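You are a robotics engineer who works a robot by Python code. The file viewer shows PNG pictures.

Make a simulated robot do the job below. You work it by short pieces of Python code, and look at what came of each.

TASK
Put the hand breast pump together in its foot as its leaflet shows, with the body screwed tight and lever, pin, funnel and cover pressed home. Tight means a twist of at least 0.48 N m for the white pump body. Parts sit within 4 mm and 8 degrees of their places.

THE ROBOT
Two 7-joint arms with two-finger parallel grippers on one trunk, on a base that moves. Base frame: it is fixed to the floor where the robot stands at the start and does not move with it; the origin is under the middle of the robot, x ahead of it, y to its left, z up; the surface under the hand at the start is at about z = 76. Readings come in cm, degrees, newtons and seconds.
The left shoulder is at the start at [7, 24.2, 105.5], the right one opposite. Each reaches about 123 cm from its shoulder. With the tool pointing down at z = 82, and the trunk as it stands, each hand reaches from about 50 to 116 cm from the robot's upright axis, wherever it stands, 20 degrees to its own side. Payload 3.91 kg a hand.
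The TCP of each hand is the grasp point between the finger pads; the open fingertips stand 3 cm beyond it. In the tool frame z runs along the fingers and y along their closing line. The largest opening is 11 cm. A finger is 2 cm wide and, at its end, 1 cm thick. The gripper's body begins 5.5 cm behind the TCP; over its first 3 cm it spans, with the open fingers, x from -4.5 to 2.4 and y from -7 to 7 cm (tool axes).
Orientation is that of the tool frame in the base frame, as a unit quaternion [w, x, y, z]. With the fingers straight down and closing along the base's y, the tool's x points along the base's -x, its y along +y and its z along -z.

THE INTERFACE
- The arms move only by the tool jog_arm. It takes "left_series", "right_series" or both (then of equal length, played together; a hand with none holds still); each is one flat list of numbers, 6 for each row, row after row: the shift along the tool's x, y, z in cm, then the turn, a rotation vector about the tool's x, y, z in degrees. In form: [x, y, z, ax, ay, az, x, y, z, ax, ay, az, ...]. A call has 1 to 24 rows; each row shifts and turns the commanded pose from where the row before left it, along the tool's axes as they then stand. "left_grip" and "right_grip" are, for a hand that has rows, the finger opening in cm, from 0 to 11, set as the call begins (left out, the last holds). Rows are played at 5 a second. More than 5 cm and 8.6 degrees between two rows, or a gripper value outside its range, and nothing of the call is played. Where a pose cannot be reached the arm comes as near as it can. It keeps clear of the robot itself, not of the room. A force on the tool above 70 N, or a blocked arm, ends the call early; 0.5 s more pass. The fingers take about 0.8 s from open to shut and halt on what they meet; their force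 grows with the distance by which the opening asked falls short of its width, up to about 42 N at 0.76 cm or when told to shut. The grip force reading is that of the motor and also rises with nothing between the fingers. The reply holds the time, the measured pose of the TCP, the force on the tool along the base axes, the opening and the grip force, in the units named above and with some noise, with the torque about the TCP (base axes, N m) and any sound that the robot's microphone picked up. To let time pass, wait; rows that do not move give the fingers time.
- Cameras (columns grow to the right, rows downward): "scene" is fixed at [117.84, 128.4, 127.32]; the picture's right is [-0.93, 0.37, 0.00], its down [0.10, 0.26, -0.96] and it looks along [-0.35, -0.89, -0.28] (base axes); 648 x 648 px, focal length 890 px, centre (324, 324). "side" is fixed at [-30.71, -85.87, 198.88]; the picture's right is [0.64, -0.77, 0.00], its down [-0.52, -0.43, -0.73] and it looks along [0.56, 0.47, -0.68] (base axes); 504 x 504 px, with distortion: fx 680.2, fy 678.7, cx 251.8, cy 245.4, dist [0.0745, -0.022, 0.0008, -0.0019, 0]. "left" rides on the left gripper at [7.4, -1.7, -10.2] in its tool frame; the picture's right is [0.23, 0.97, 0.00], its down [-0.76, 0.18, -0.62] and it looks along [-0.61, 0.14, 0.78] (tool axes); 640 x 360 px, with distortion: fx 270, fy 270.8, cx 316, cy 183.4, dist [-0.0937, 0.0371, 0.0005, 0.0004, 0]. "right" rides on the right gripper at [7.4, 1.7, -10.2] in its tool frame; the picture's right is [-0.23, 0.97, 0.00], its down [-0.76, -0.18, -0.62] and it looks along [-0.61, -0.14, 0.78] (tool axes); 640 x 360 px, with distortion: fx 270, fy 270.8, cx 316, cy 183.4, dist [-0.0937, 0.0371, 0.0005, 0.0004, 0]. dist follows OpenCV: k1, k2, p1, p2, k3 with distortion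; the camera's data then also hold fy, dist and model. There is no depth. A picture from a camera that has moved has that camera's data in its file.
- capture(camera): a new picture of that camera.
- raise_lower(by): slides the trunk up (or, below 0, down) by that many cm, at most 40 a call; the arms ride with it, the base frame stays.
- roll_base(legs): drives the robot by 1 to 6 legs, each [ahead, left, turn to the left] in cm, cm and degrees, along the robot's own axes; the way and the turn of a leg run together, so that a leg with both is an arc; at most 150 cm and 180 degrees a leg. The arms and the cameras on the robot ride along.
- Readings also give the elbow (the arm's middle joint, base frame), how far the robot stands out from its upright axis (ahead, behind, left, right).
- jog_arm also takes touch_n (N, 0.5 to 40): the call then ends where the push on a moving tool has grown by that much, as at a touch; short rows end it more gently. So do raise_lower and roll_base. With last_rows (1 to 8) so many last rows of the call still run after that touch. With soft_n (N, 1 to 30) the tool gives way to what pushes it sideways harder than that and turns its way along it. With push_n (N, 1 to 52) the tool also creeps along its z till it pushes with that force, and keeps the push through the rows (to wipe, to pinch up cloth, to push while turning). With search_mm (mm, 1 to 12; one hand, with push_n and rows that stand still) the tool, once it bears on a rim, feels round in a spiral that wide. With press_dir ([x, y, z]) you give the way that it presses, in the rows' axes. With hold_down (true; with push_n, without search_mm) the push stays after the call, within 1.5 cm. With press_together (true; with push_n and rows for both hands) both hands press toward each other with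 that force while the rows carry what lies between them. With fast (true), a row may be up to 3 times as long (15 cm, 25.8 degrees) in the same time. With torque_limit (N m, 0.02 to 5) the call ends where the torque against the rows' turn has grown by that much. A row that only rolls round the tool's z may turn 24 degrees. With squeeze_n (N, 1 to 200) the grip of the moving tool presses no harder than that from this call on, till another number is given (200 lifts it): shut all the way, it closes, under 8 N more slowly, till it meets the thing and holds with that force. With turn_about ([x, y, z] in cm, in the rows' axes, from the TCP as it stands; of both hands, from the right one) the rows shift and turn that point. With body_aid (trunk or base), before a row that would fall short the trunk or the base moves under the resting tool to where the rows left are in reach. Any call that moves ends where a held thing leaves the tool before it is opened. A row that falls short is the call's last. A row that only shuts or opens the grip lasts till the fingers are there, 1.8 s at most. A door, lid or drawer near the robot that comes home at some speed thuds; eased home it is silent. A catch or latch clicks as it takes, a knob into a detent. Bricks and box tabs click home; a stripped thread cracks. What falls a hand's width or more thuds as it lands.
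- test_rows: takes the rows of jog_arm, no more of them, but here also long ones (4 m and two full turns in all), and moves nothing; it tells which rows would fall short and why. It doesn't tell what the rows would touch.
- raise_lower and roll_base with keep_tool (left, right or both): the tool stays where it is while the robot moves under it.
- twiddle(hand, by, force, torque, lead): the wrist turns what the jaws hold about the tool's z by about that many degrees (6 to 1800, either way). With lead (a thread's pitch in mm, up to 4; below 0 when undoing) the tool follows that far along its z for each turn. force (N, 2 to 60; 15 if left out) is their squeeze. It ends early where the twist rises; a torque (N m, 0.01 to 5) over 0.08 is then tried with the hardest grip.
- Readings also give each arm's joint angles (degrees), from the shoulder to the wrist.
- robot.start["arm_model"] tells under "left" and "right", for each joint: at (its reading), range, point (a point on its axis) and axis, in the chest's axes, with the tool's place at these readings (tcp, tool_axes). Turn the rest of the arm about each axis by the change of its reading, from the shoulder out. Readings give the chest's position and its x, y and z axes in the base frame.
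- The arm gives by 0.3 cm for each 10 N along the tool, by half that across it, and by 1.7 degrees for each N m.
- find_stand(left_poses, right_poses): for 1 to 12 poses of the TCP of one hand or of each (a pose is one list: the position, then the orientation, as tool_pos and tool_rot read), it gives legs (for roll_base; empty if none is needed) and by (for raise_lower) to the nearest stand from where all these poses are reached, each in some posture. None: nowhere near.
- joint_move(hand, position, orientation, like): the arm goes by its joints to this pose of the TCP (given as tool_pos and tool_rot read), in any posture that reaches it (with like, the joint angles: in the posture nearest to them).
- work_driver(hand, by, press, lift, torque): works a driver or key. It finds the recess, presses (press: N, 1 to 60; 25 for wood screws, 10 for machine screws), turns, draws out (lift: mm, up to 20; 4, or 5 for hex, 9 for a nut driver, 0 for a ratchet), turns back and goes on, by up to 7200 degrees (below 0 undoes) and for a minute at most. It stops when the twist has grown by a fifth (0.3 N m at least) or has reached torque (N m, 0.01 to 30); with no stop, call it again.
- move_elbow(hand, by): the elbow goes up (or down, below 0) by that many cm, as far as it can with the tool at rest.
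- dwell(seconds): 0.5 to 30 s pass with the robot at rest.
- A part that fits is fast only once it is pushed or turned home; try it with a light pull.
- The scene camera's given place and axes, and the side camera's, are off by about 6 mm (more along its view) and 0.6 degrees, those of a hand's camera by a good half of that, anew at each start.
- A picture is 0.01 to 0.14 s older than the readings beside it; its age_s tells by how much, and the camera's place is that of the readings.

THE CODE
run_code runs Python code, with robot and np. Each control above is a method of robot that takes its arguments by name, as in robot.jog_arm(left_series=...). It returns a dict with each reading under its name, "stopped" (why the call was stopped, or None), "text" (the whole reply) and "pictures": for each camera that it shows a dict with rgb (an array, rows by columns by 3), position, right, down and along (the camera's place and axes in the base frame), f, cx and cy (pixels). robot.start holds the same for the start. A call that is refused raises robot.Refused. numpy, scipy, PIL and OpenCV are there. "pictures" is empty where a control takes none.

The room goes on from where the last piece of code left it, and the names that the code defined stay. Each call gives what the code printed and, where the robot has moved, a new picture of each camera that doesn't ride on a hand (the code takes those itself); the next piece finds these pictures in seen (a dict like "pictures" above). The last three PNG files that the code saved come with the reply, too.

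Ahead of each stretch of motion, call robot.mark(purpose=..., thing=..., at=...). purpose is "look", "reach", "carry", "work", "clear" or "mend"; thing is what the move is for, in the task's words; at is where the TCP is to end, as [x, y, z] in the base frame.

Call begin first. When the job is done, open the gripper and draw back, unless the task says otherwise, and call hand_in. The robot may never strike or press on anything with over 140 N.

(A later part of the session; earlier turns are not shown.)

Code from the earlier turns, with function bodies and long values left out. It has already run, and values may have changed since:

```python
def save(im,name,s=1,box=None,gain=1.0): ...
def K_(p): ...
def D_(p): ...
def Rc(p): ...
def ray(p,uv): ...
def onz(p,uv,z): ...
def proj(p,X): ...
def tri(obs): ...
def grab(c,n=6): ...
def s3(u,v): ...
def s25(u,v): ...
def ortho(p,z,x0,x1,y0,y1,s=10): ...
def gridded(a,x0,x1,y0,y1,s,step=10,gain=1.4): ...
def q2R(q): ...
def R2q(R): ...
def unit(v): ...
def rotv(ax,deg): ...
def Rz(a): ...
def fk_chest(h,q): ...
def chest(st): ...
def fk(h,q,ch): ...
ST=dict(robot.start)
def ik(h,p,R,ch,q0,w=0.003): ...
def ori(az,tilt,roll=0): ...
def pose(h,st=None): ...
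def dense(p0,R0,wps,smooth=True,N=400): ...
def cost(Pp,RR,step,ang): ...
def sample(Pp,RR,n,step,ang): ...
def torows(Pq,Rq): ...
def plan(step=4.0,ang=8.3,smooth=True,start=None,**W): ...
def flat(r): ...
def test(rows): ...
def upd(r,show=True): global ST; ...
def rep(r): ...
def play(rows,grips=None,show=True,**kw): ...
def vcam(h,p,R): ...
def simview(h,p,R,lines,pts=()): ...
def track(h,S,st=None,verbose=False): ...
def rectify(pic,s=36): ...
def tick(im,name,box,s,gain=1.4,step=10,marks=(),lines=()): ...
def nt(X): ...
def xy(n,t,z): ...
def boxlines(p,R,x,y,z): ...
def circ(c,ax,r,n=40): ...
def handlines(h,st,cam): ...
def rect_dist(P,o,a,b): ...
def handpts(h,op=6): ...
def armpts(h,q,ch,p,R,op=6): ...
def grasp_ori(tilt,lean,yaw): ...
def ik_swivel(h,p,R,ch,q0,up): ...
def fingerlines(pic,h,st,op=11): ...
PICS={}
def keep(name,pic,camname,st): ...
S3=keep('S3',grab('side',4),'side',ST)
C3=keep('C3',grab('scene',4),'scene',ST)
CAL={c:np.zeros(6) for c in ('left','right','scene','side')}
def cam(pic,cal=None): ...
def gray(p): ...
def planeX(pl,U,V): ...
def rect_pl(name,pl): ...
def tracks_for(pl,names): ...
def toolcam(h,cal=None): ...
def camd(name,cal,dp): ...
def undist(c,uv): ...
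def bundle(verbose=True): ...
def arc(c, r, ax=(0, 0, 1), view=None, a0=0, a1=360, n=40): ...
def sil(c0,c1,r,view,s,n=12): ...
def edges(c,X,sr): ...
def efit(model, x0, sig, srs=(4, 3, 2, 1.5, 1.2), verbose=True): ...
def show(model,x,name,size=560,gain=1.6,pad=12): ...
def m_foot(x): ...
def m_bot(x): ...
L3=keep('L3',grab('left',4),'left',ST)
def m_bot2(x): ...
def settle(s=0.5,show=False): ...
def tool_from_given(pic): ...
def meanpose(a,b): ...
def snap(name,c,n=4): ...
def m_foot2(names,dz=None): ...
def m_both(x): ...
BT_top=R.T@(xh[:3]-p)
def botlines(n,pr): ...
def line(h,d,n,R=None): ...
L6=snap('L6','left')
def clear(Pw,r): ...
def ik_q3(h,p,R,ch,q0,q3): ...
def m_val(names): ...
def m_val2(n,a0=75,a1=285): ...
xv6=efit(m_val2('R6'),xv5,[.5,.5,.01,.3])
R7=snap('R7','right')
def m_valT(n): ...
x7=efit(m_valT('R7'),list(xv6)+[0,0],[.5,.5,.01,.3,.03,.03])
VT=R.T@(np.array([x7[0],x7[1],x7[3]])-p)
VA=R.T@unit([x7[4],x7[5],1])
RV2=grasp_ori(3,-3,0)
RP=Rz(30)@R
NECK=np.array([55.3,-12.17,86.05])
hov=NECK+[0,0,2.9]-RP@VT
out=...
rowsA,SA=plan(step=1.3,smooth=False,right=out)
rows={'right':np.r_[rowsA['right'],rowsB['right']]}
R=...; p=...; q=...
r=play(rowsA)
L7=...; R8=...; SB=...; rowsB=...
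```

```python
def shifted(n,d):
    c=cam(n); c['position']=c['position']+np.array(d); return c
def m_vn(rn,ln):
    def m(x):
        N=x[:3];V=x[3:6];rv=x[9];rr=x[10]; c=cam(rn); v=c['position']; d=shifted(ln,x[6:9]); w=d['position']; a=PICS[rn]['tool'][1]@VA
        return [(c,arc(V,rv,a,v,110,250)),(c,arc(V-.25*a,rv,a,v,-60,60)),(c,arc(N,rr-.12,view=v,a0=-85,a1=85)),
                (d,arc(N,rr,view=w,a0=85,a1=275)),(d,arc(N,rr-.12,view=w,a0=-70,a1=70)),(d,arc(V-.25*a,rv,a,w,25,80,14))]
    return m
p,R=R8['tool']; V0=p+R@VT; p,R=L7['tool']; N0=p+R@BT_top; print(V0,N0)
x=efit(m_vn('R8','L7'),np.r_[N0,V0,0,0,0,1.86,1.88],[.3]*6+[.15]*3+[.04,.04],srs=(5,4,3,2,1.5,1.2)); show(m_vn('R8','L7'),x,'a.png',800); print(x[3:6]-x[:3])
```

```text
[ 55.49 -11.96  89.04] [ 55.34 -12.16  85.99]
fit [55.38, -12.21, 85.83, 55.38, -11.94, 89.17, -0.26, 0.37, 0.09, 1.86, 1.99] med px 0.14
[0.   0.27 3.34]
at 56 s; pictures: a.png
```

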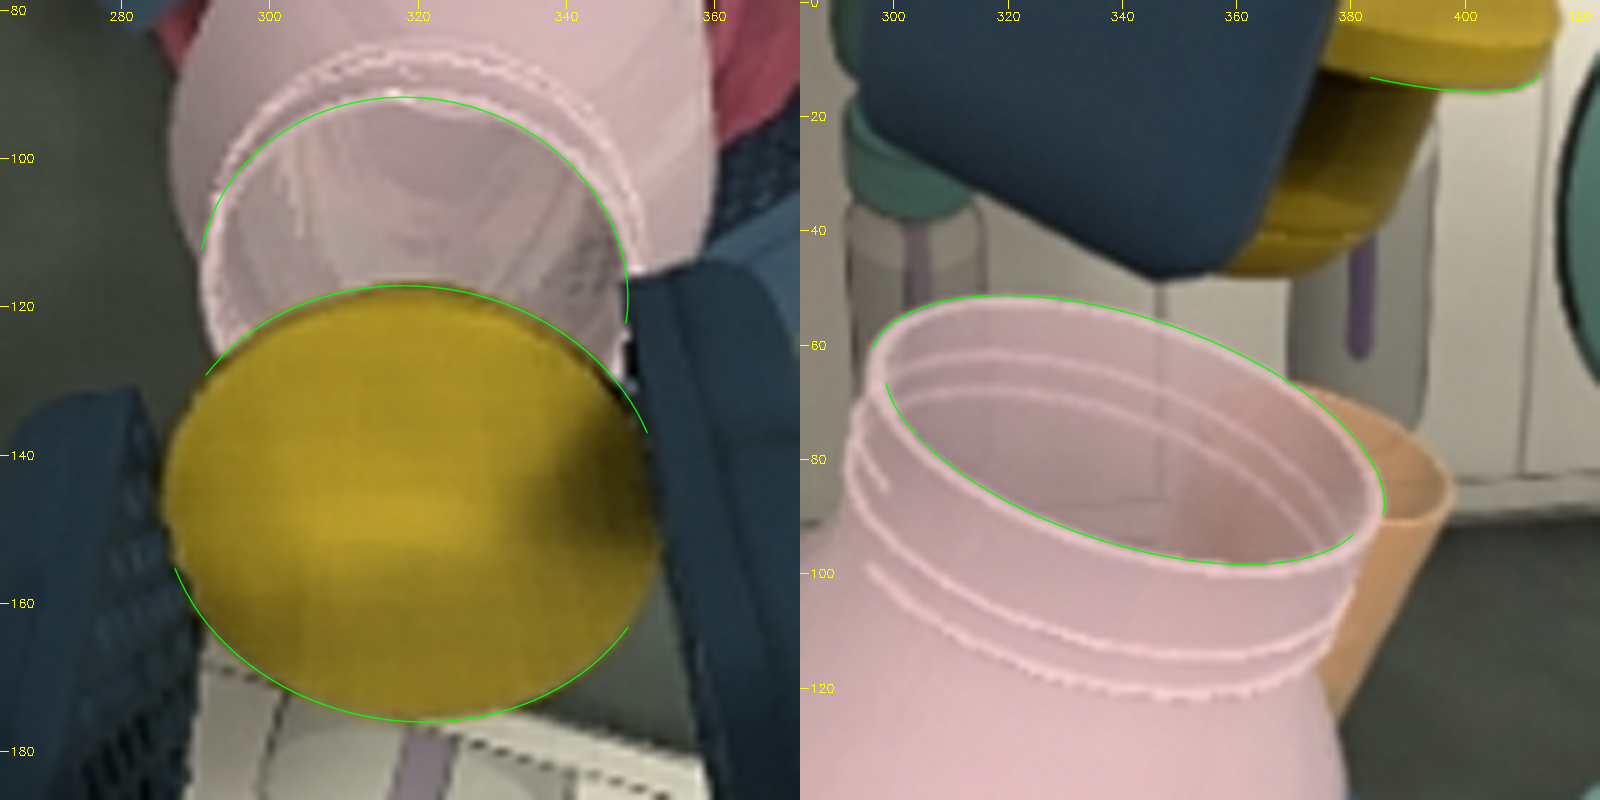

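```python
def m_vn(rn,ln,useV=True):
    def m(x):
        N=x[:3];V=x[3:6];rv=x[9];rr=x[10]; c=cam(rn); v=c['position']; d=shifted(ln,x[6:9]); w=d['position']; a=PICS[rn]['tool'][1]@VA
        return [(c,arc(V,rv,a,v,110,250)),(c,arc(V-.25*a,rv,a,v,-60,60)),(c,arc(N,rr,view=v,a0=-75,a1=85)),
                (d,arc(N,rr,view=w,a0=85,a1=275)),(d,arc(N,rr,view=w,a0=-70,a1=70)),(d,arc(V-.25*a,rv,a,w,25,80,14))]
    return m
x=efit(m_vn('R8','L7'),np.r_[N0,V0,0,0,0,1.86,1.87],[.3]*6+[.15]*3+[.01,.005],srs=(3,2,1.5,1.2)); dv=x[3:6]-x[:3]; print(dv)
dv=(dv+(V0-N0))/2; print(dv)
p,R=pose('right'); d=np.array([-dv[0],-dv[1],-(dv[2]-1.15)])
rows,S=plan(step=0.5,smooth=False,right=[(p+d*[1,1,.3],R),(p+d,R)])
robot.mark(purpose='carry',thing='yellow valve onto the bottle',at=[float(v) for v in p+d])
play(rows,touch_n=3); settle()
R9=snap('R9','right');L8=snap('L8','left');C10=snap('C10','scene');S8=snap('S8','side')
tick(R9,'r.png',(240,60,400,200),5,1.6); tick(L8,'l.png',(240,0,440,160),5,1.5)
save(np.hstack([tick(S8,None,(205,225,275,305),10,1.4),tick(C10,None,(325,265,395,345),10,1.7)]),'a.png')
p,R=R9['tool']; print(p+R@VT); p,R=L8['tool']; print(p+R@BT_top)
```

```text
fit [55.35, -12.21, 85.92, 55.4, -11.94, 89.14, -0.12, 0.14, 0.01, 1.86, 1.87] med px 0.18
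[0.05 0.26 3.22]
[0.1  0.23 3.14]
t 57.6 stopped: stopped in row 5 (right hand): the force on the tool changed by as much as was asked; the commanded pose now lies on the row's line, as far along as the tool got
  left [54.51, -11.27, 81.81] [0.246, 0.708, -0.295, 0.592] F [1.3, -0.3, -0.6] T [-0.06, -0.03, -0.01] open 5.07 33.4 q [-10.7, 9.7, -34.7, 106.5, -140.8, 15.2, -38.3]
  right [54.82, -12.08, 89.36] [0.035, -0.133, 0.989, -0.051] F [-0.8, -0.6, 0.2] T [0.04, 0.03, 0.0] open 3.51 11.4 q [86.1, 34.7, -126.7, 121.5, -120.9, 65.5, -98.0]
   right joints allow a turn about the tool's z of: [320.0, -80.0] | stopped in row 5 (right hand): the force on the tool changed by as much as was asked; the commanded pose now lies on the row's line, as far along as the tool got
[ 55.36 -12.23  87.05]
[ 55.35 -12.16  85.99]
at 58 s; pictures: scene, side, r.png, l.png, a.png
```

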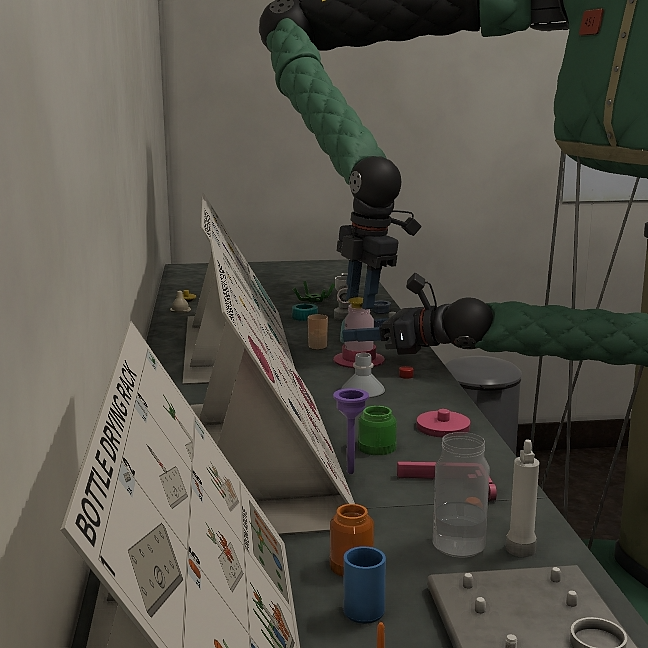

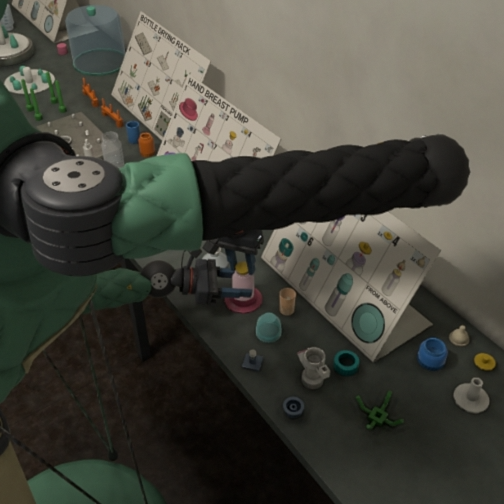

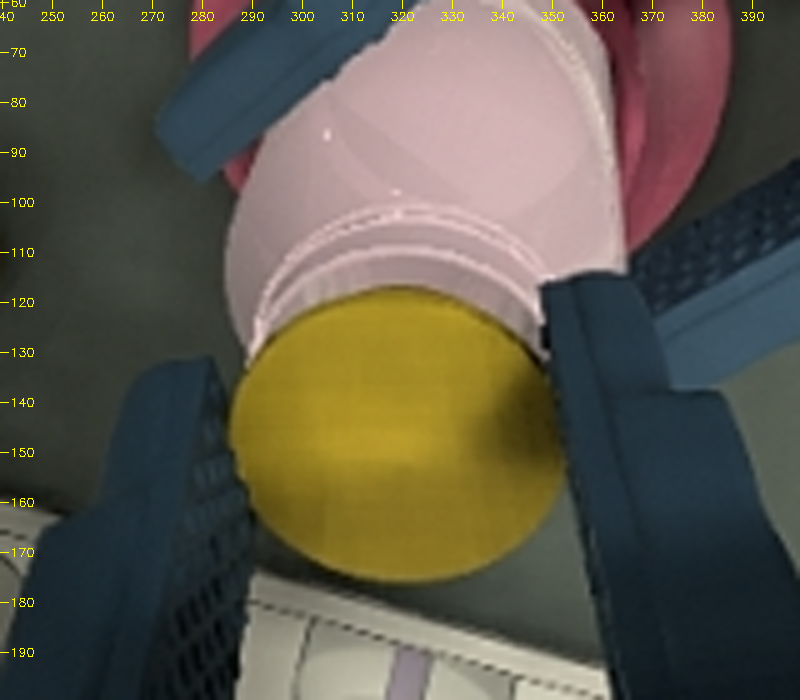

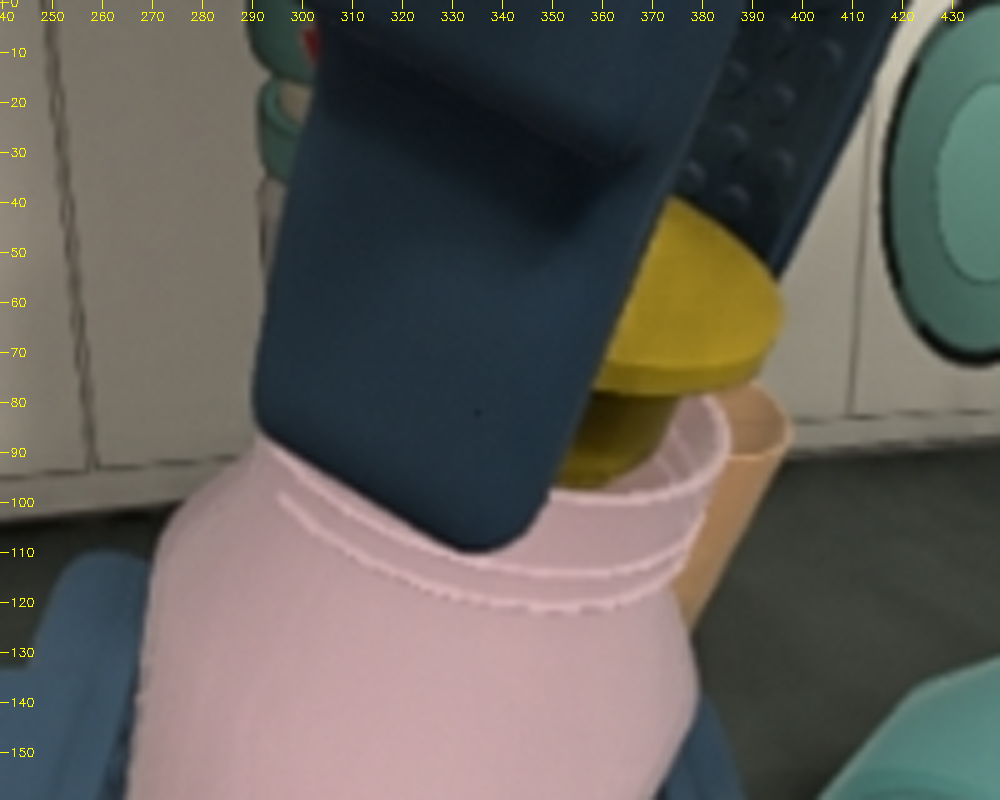

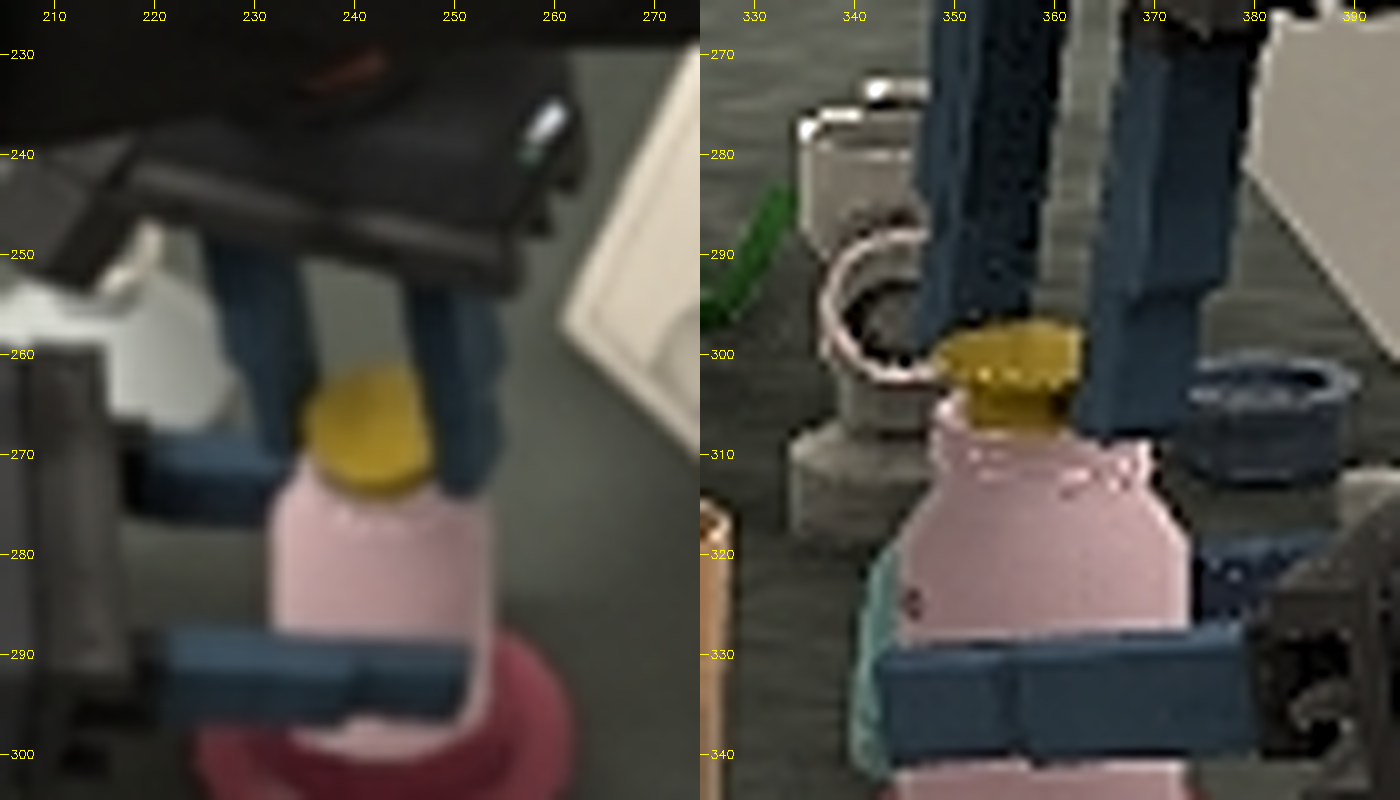

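```python
robot.mark(purpose='clear',thing='yellow valve',at=[54.8,-12.1,89.4])
r=upd(robot.jog_arm(right_series=[0]*6,right_grip=6.5))
R10=snap('R10','right');L9=snap('L9','left')
save(np.hstack([tick(R10,None,(240,50,400,210),5,1.6),tick(L9,None,(260,0,420,160),5,1.5)]),'r.png')
save(np.hstack([tick(S3,None,(285,335,345,400),12,1.4),tick(C3,None,(320,262,370,327),12,1.6)]),'a.png')
save(np.hstack([tick(L3,None,(525,35,625,115),9,1.9),tick(L6,None,(480,40,580,120),9,1.9)]),'b.png')
```

```text
t 58.8 stopped: None
  left [54.51, -11.27, 81.81] [0.246, 0.708, -0.296, 0.592] F [-0.4, 0.4, 0.6] T [-0.03, 0.0, -0.01] open 5.07 33.7 q [-10.7, 9.7, -34.7, 106.5, -140.8, 15.2, -38.3]
  right [54.79, -12.05, 89.4] [0.035, -0.133, 0.989, -0.051] F [0.1, -0.5, 0.0] T [0.0, -0.02, 0.01] open 6.52 0.2 q [86.1, 34.7, -126.7, 121.5, -120.8, 65.5, -98.0]
   right joints allow a turn about the tool's z of: [320.0, -80.0]
at 59 s; pictures: scene, side, r.png, a.png, b.png
```

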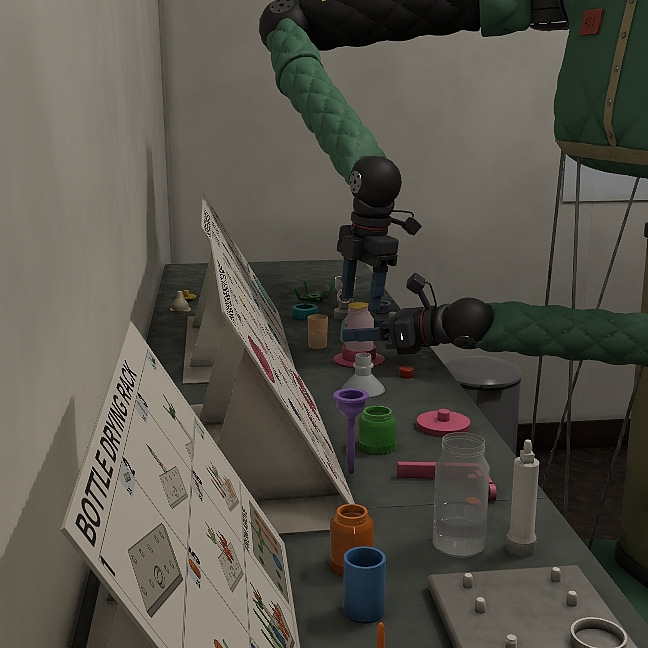

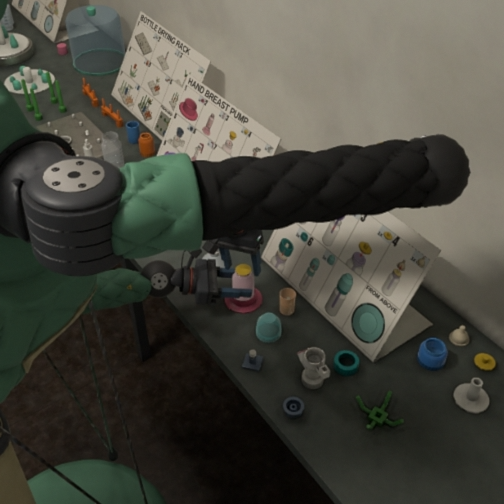

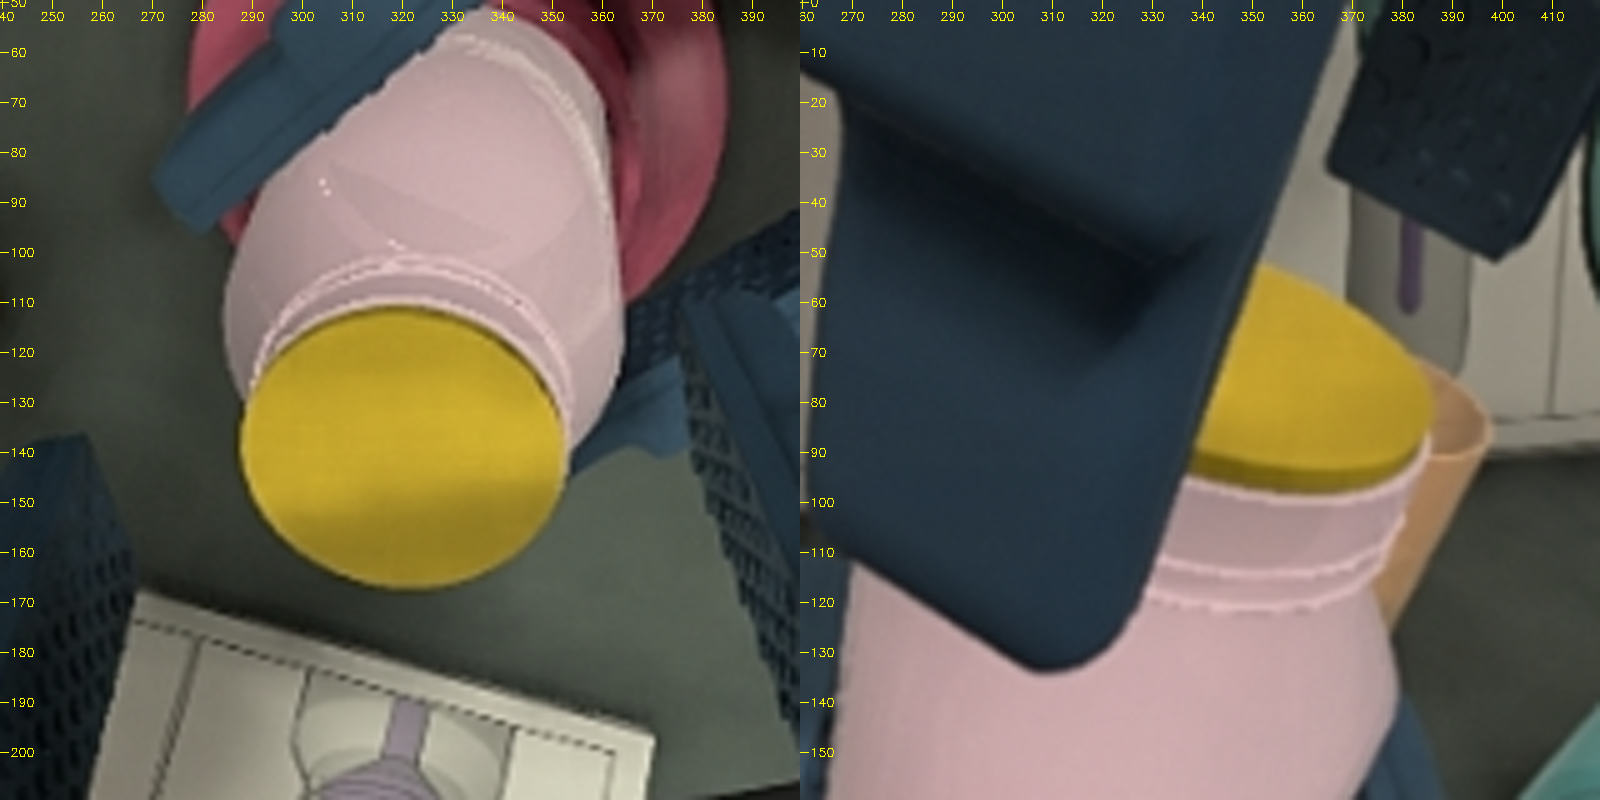

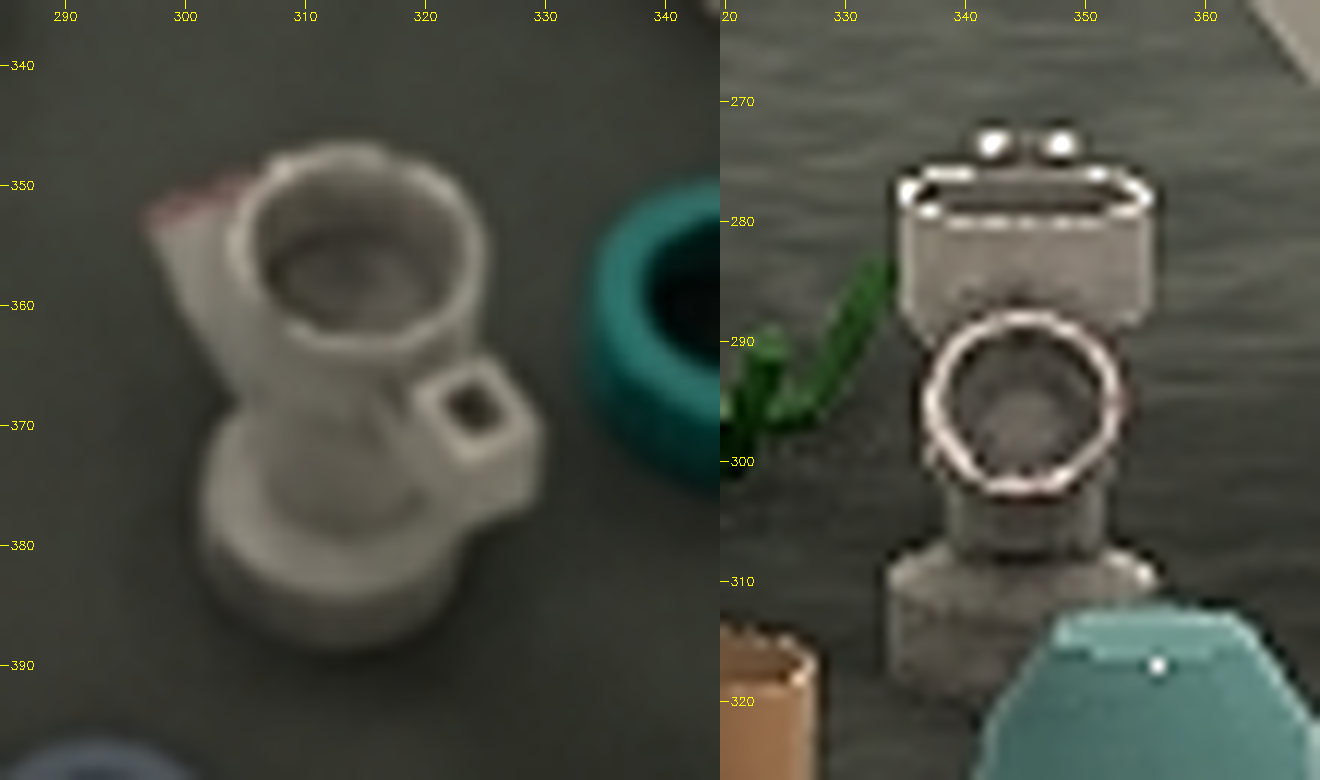

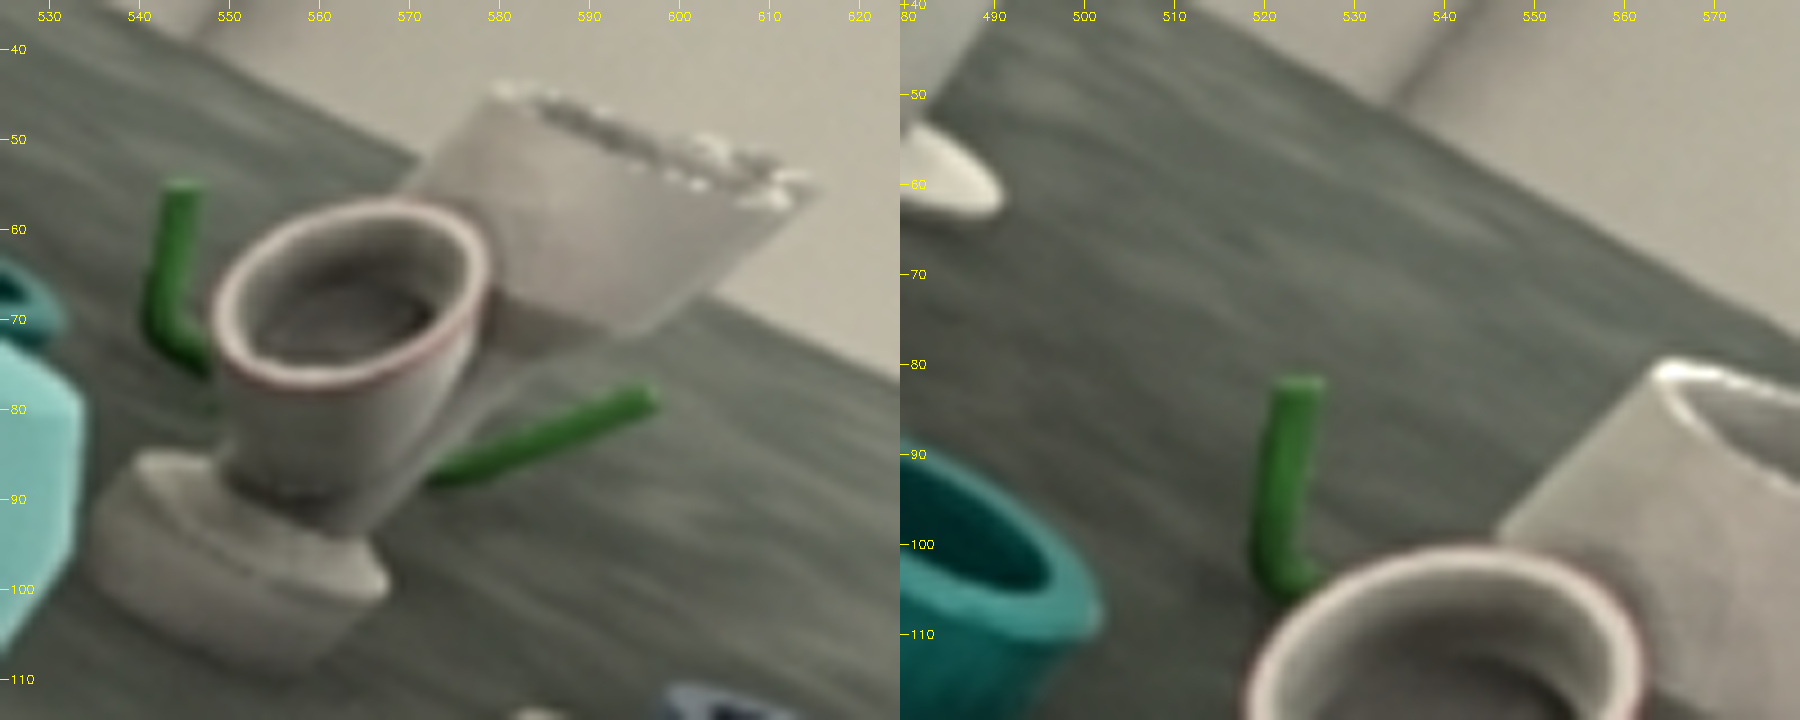

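```python
# scene camera: small correction from the foot/bottle fits
CAL['scene']=np.array([0.1,0,0.3,0,0,0.])
def seg(a,b,n=6): return np.linspace(a,b,n)
def body_curves(c,B,o,Rb,parts):
    # B: dims; o: centre of the cup's rim; Rb: x = port direction, z up
    v=c['position']; ez=Rb[:,2]; ex=Rb[:,0]; ey=Rb[:,1]; out=[]
    pa=ex*np.cos(np.radians(B['el']))+ez*np.sin(np.radians(B['el'])); pm=o+ex*B['pa']+ez*B['pz']
    for k in parts:
        if k=='cupfar': out+=[arc(o,B['rc'],ez,v,95,265)]
        if k=='cupin': out+=[arc(o,B['ri'],ez,v,-75,75)]
        if k=='cupsil': out+=[sil(o-.25*ez,o-1.6*ez,B['rc'],v,s,6) for s in(-1,1)]
        if k=='colsil': out+=[sil(o-(B['H']-.25)*ez,o-(B['H']-1.5)*ez,B['rk'],v,s,6) for s in(-1,1)]
        if k=='colbot': out+=[arc(o-B['H']*ez,B['rk'],ez,v,-70,70)]
        if k=='port': out+=[arc(pm,B['rp'],pa,v)]
        if k=='portin': out+=[arc(pm,B['rpi'],pa,v)]
        if k in('sock','hole'):
            s=B['ss'] if k=='sock' else B['sh']; sc=o-ex*B['sa']+ez*B['sz']; cs=[sc+s*(a*ex+b*ey) for a,b in((1,1),(1,-1),(-1,-1),(-1,1))]
            out+=[seg(cs[i]*.85+cs[(i+1)%4]*.15,cs[i]*.15+cs[(i+1)%4]*.85) for i in range(4)]
    return [(c,X) for X in out]
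BD=dict(rc=2.2,ri=1.9,H=8.9,rk=2.35,el=35,pa=4.0,pz=-2.9,rp=1.65,rpi=1.35,sa=4.0,sz=0.0,ss=0.85,sh=0.45)
KEYS=['rc','H','rk','el','pa','pz','rp','rpi','sa','sz']
def m_body(x):
    B=dict(BD); B.update(zip(KEYS,x[4:])); o=x[:3]; Rb=Rz(x[3]); out=[]
    for n,parts in [('L3',['cupsil','colsil','colbot','port','portin']),('L6',['cupfar','cupsil','colsil','colbot','port','portin']),('L5',['cupsil','colsil','colbot','port','portin']),('S0',['cupfar','colbot','sock']),('C3',['cupsil','port','portin'])]:
        out+=body_curves(cam(n),B,o,Rb,parts)
    return out
o0=tri([(cam('S3'),(314.3,355)),(cam('L3'),(595.5,50.5))])[0]; pm0=tri([(cam('L3'),(563.5,67)),(cam('C3'),(344.8,295))])[0]; s0=onz(cam('S3'),(324.2,368.5),o0[2]); print(o0,pm0,s0)
x0=np.r_[o0,np.degrees(np.arctan2(*(o0-s0)[[1,0]])),[BD[k] for k in KEYS]]; x0[4+KEYS.index('pa')]=np.linalg.norm((pm0-o0)[:2]); x0[4+KEYS.index('pz')]=pm0[2]-o0[2];x0[4+KEYS.index('sa')]=np.linalg.norm((s0-o0)[:2]); print(x0)
xB=efit(m_body,x0,[.4,.4,.3,4,.15,.3,.15,6,.4,.4,.1,.1,.3,.2],srs=(4,3,2,1.5,1.2,1)); show(m_body,xB,'a.png',560,1.8)
```

```text
[ 46.41 -39.27  84.49] [ 47.91 -36.17  81.71] [ 44.94 -42.87  84.49]
[ 46.41 -39.27  84.49  67.78   2.2    8.9    2.35  35.     3.44  -2.78
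   1.65   1.35   3.89   0.  ]
fit [46.47, -39.27, 84.51, 63.48, 2.22, 8.58, 2.37, 41.6, 3.83, -2.85, 1.57, 1.57, 4.21, 0.43] med px 0.3
at 59 s; pictures: a.png
```

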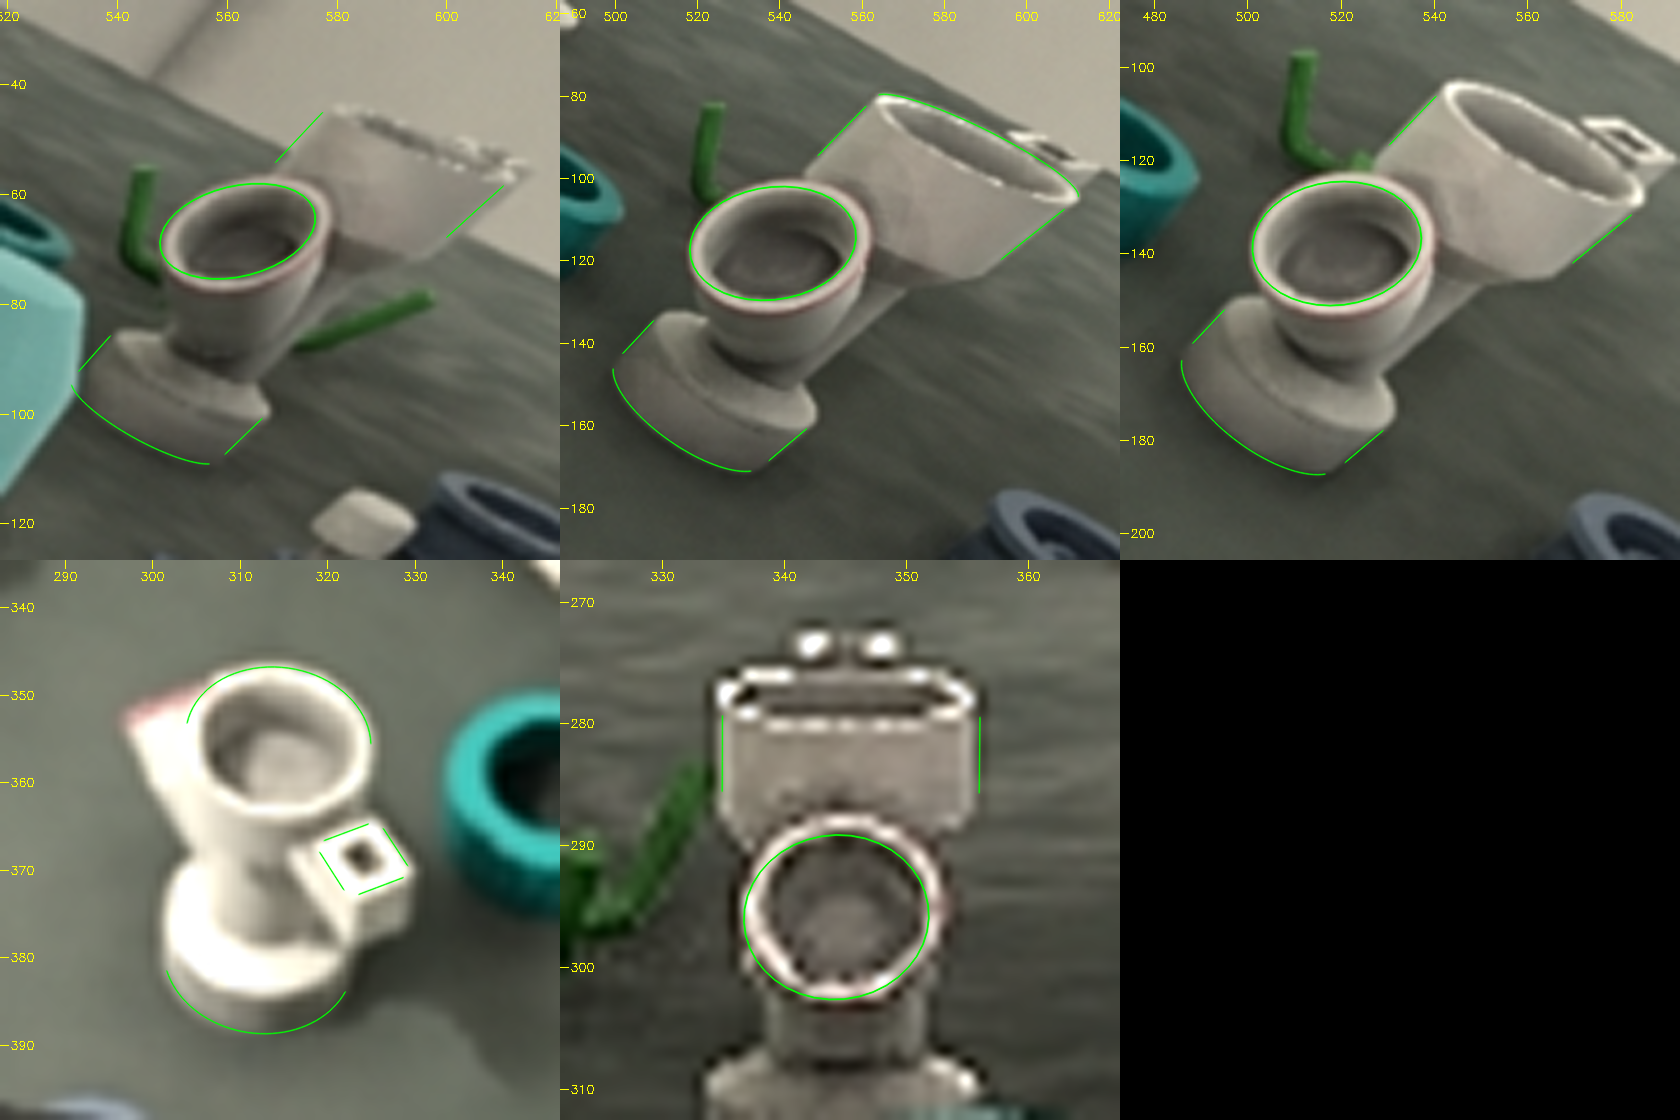

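```python
p,R=pose('right'); RG=ori(66,0); hovB=np.array([46.47,-39.27,90.5])
rows,S=plan(step=3.5,right=[(p+[0,-1,4],R),([49,-31,94],ori(52,0)),(hovB,RG)]); tx=test(rows); print(tx); print(track('right',S)[-1])
rw,S_=plan(step=3.5,right=[(p+[0,-1,4],R),([49,-31,94],ori(52,0)),(hovB,RG),(hovB-[0,0,4.8],RG),(hovB+[0,0,7],RG),([55.3,-12.2,98],ori(80,0)),([55.3,-12.2,95],ori(80,0))]); print(test(rw))
if 'every row' in tx:
    robot.mark(purpose='reach',thing='white pump body',at=[46.5,-39.3,85.7])
    play(rows,grips=dict(right=7)); settle(); print(ST['right_elbow'])
    R11=snap('R11','right'); L10=snap('L10','left'); tick(R11,'r.png',(170,0,470,200),5,1.6); tick(L10,'l.png',(240,0,640,220),4,1.6)
```

```text
10 rows: right hand would fall short: row 10 (row 10: joint 3, 7 at its end (1 is at the shoulder); short by 1.6 cm and 2.0 degrees; another posture of the arm reaches the last pose; with body_aid the robot looks for a place from which the rows are in reach)
(array([  99.79,   66.49, -147.  ,  128.62, -123.47,   52.35, -172.  ]), np.float64(1.4023074668501614), array([ 30.67, -73.03, 141.74]))
22 rows: right hand would fall short: row 9, 12, 13 (row 9: joint 3, 7 at its end (1 is at the shoulder); short by 0.8 cm and 1.0 degrees; another posture of the arm reaches the last pose; with body_aid the robot looks for a place from which the rows are in reach)
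at 59 s; pictures: scene, side
```

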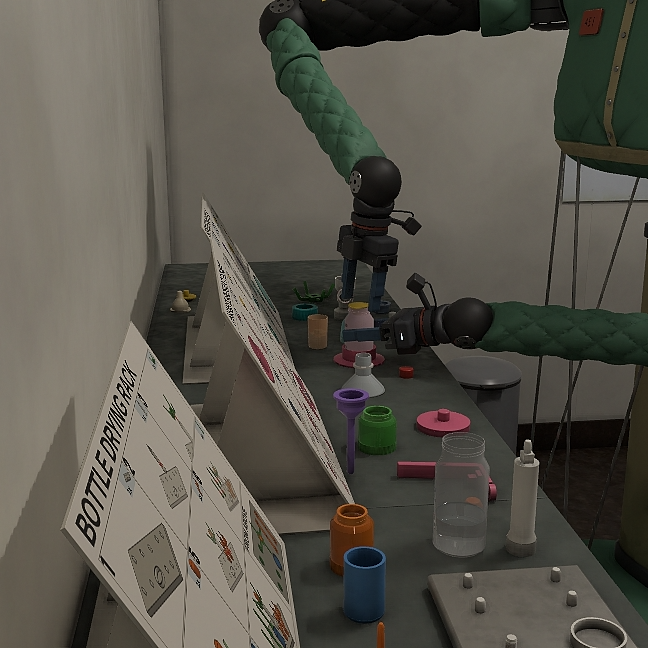

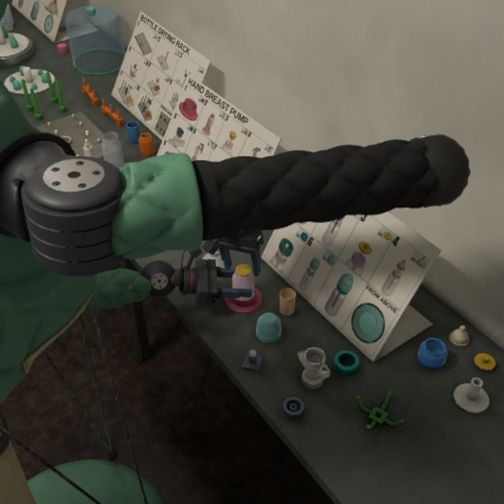

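```python
RG=ori(46,0)
rows,S=plan(step=3.5,right=[(p+[0,-1,4],R),([49,-31,94],ori(40,0)),(hovB,RG)]); tx=test(rows); print(tx); print(track('right',S)[-1])
rw,S_=plan(step=3.5,right=[(p+[0,-1,4],R),([49,-31,94],ori(40,0)),(hovB,RG),(hovB-[0,0,4.8],RG),(hovB+[0,0,7],RG),([55.3,-12.2,98],ori(80,0)),([55.3,-12.2,95],ori(80,0))]); print(test(rw))
if 'every row' in tx:
    robot.mark(purpose='reach',thing='white pump body',at=[46.5,-39.3,85.7])
    play(rows,grips=dict(right=7)); settle(); print(ST['right_elbow'])
    R11=snap('R11','right'); L10=snap('L10','left'); tick(R11,'r.png',(170,0,470,200),5,1.6); tick(L10,'l.png',(240,0,640,220),4,1.6)
```

```text
10 rows: every row is in reach
(array([ 100.02,   68.05, -146.19,  127.88, -119.96,   52.08, -157.62]), np.float64(0.00020477574774000729), array([ 29.38, -73.63, 141.64]))
22 rows: every row is in reach
t 61.4 stopped: None
  left [54.53, -11.26, 81.81] [0.247, 0.708, -0.295, 0.592] F [-0.3, -0.4, 0.8] T [-0.02, 0.01, -0.02] open 5.07 33.1 q [-10.3, 10.1, -34.9, 106.2, -140.4, 14.9, -38.0]
  right [46.4, -39.3, 90.33] [-0.001, -0.391, 0.92, 0.001] F [1.2, -0.1, 1.0] T [-0.01, -0.02, 0.04] open 7.02 0.0 q [83.2, 73.9, -125.5, 128.6, -121.0, 60.0, -162.2]
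   right joints allow a turn about the tool's z of: [340.0, -10.0]
[24.49, -75.41, 136.71]
at 62 s; pictures: scene, side, r.png, l.png
```

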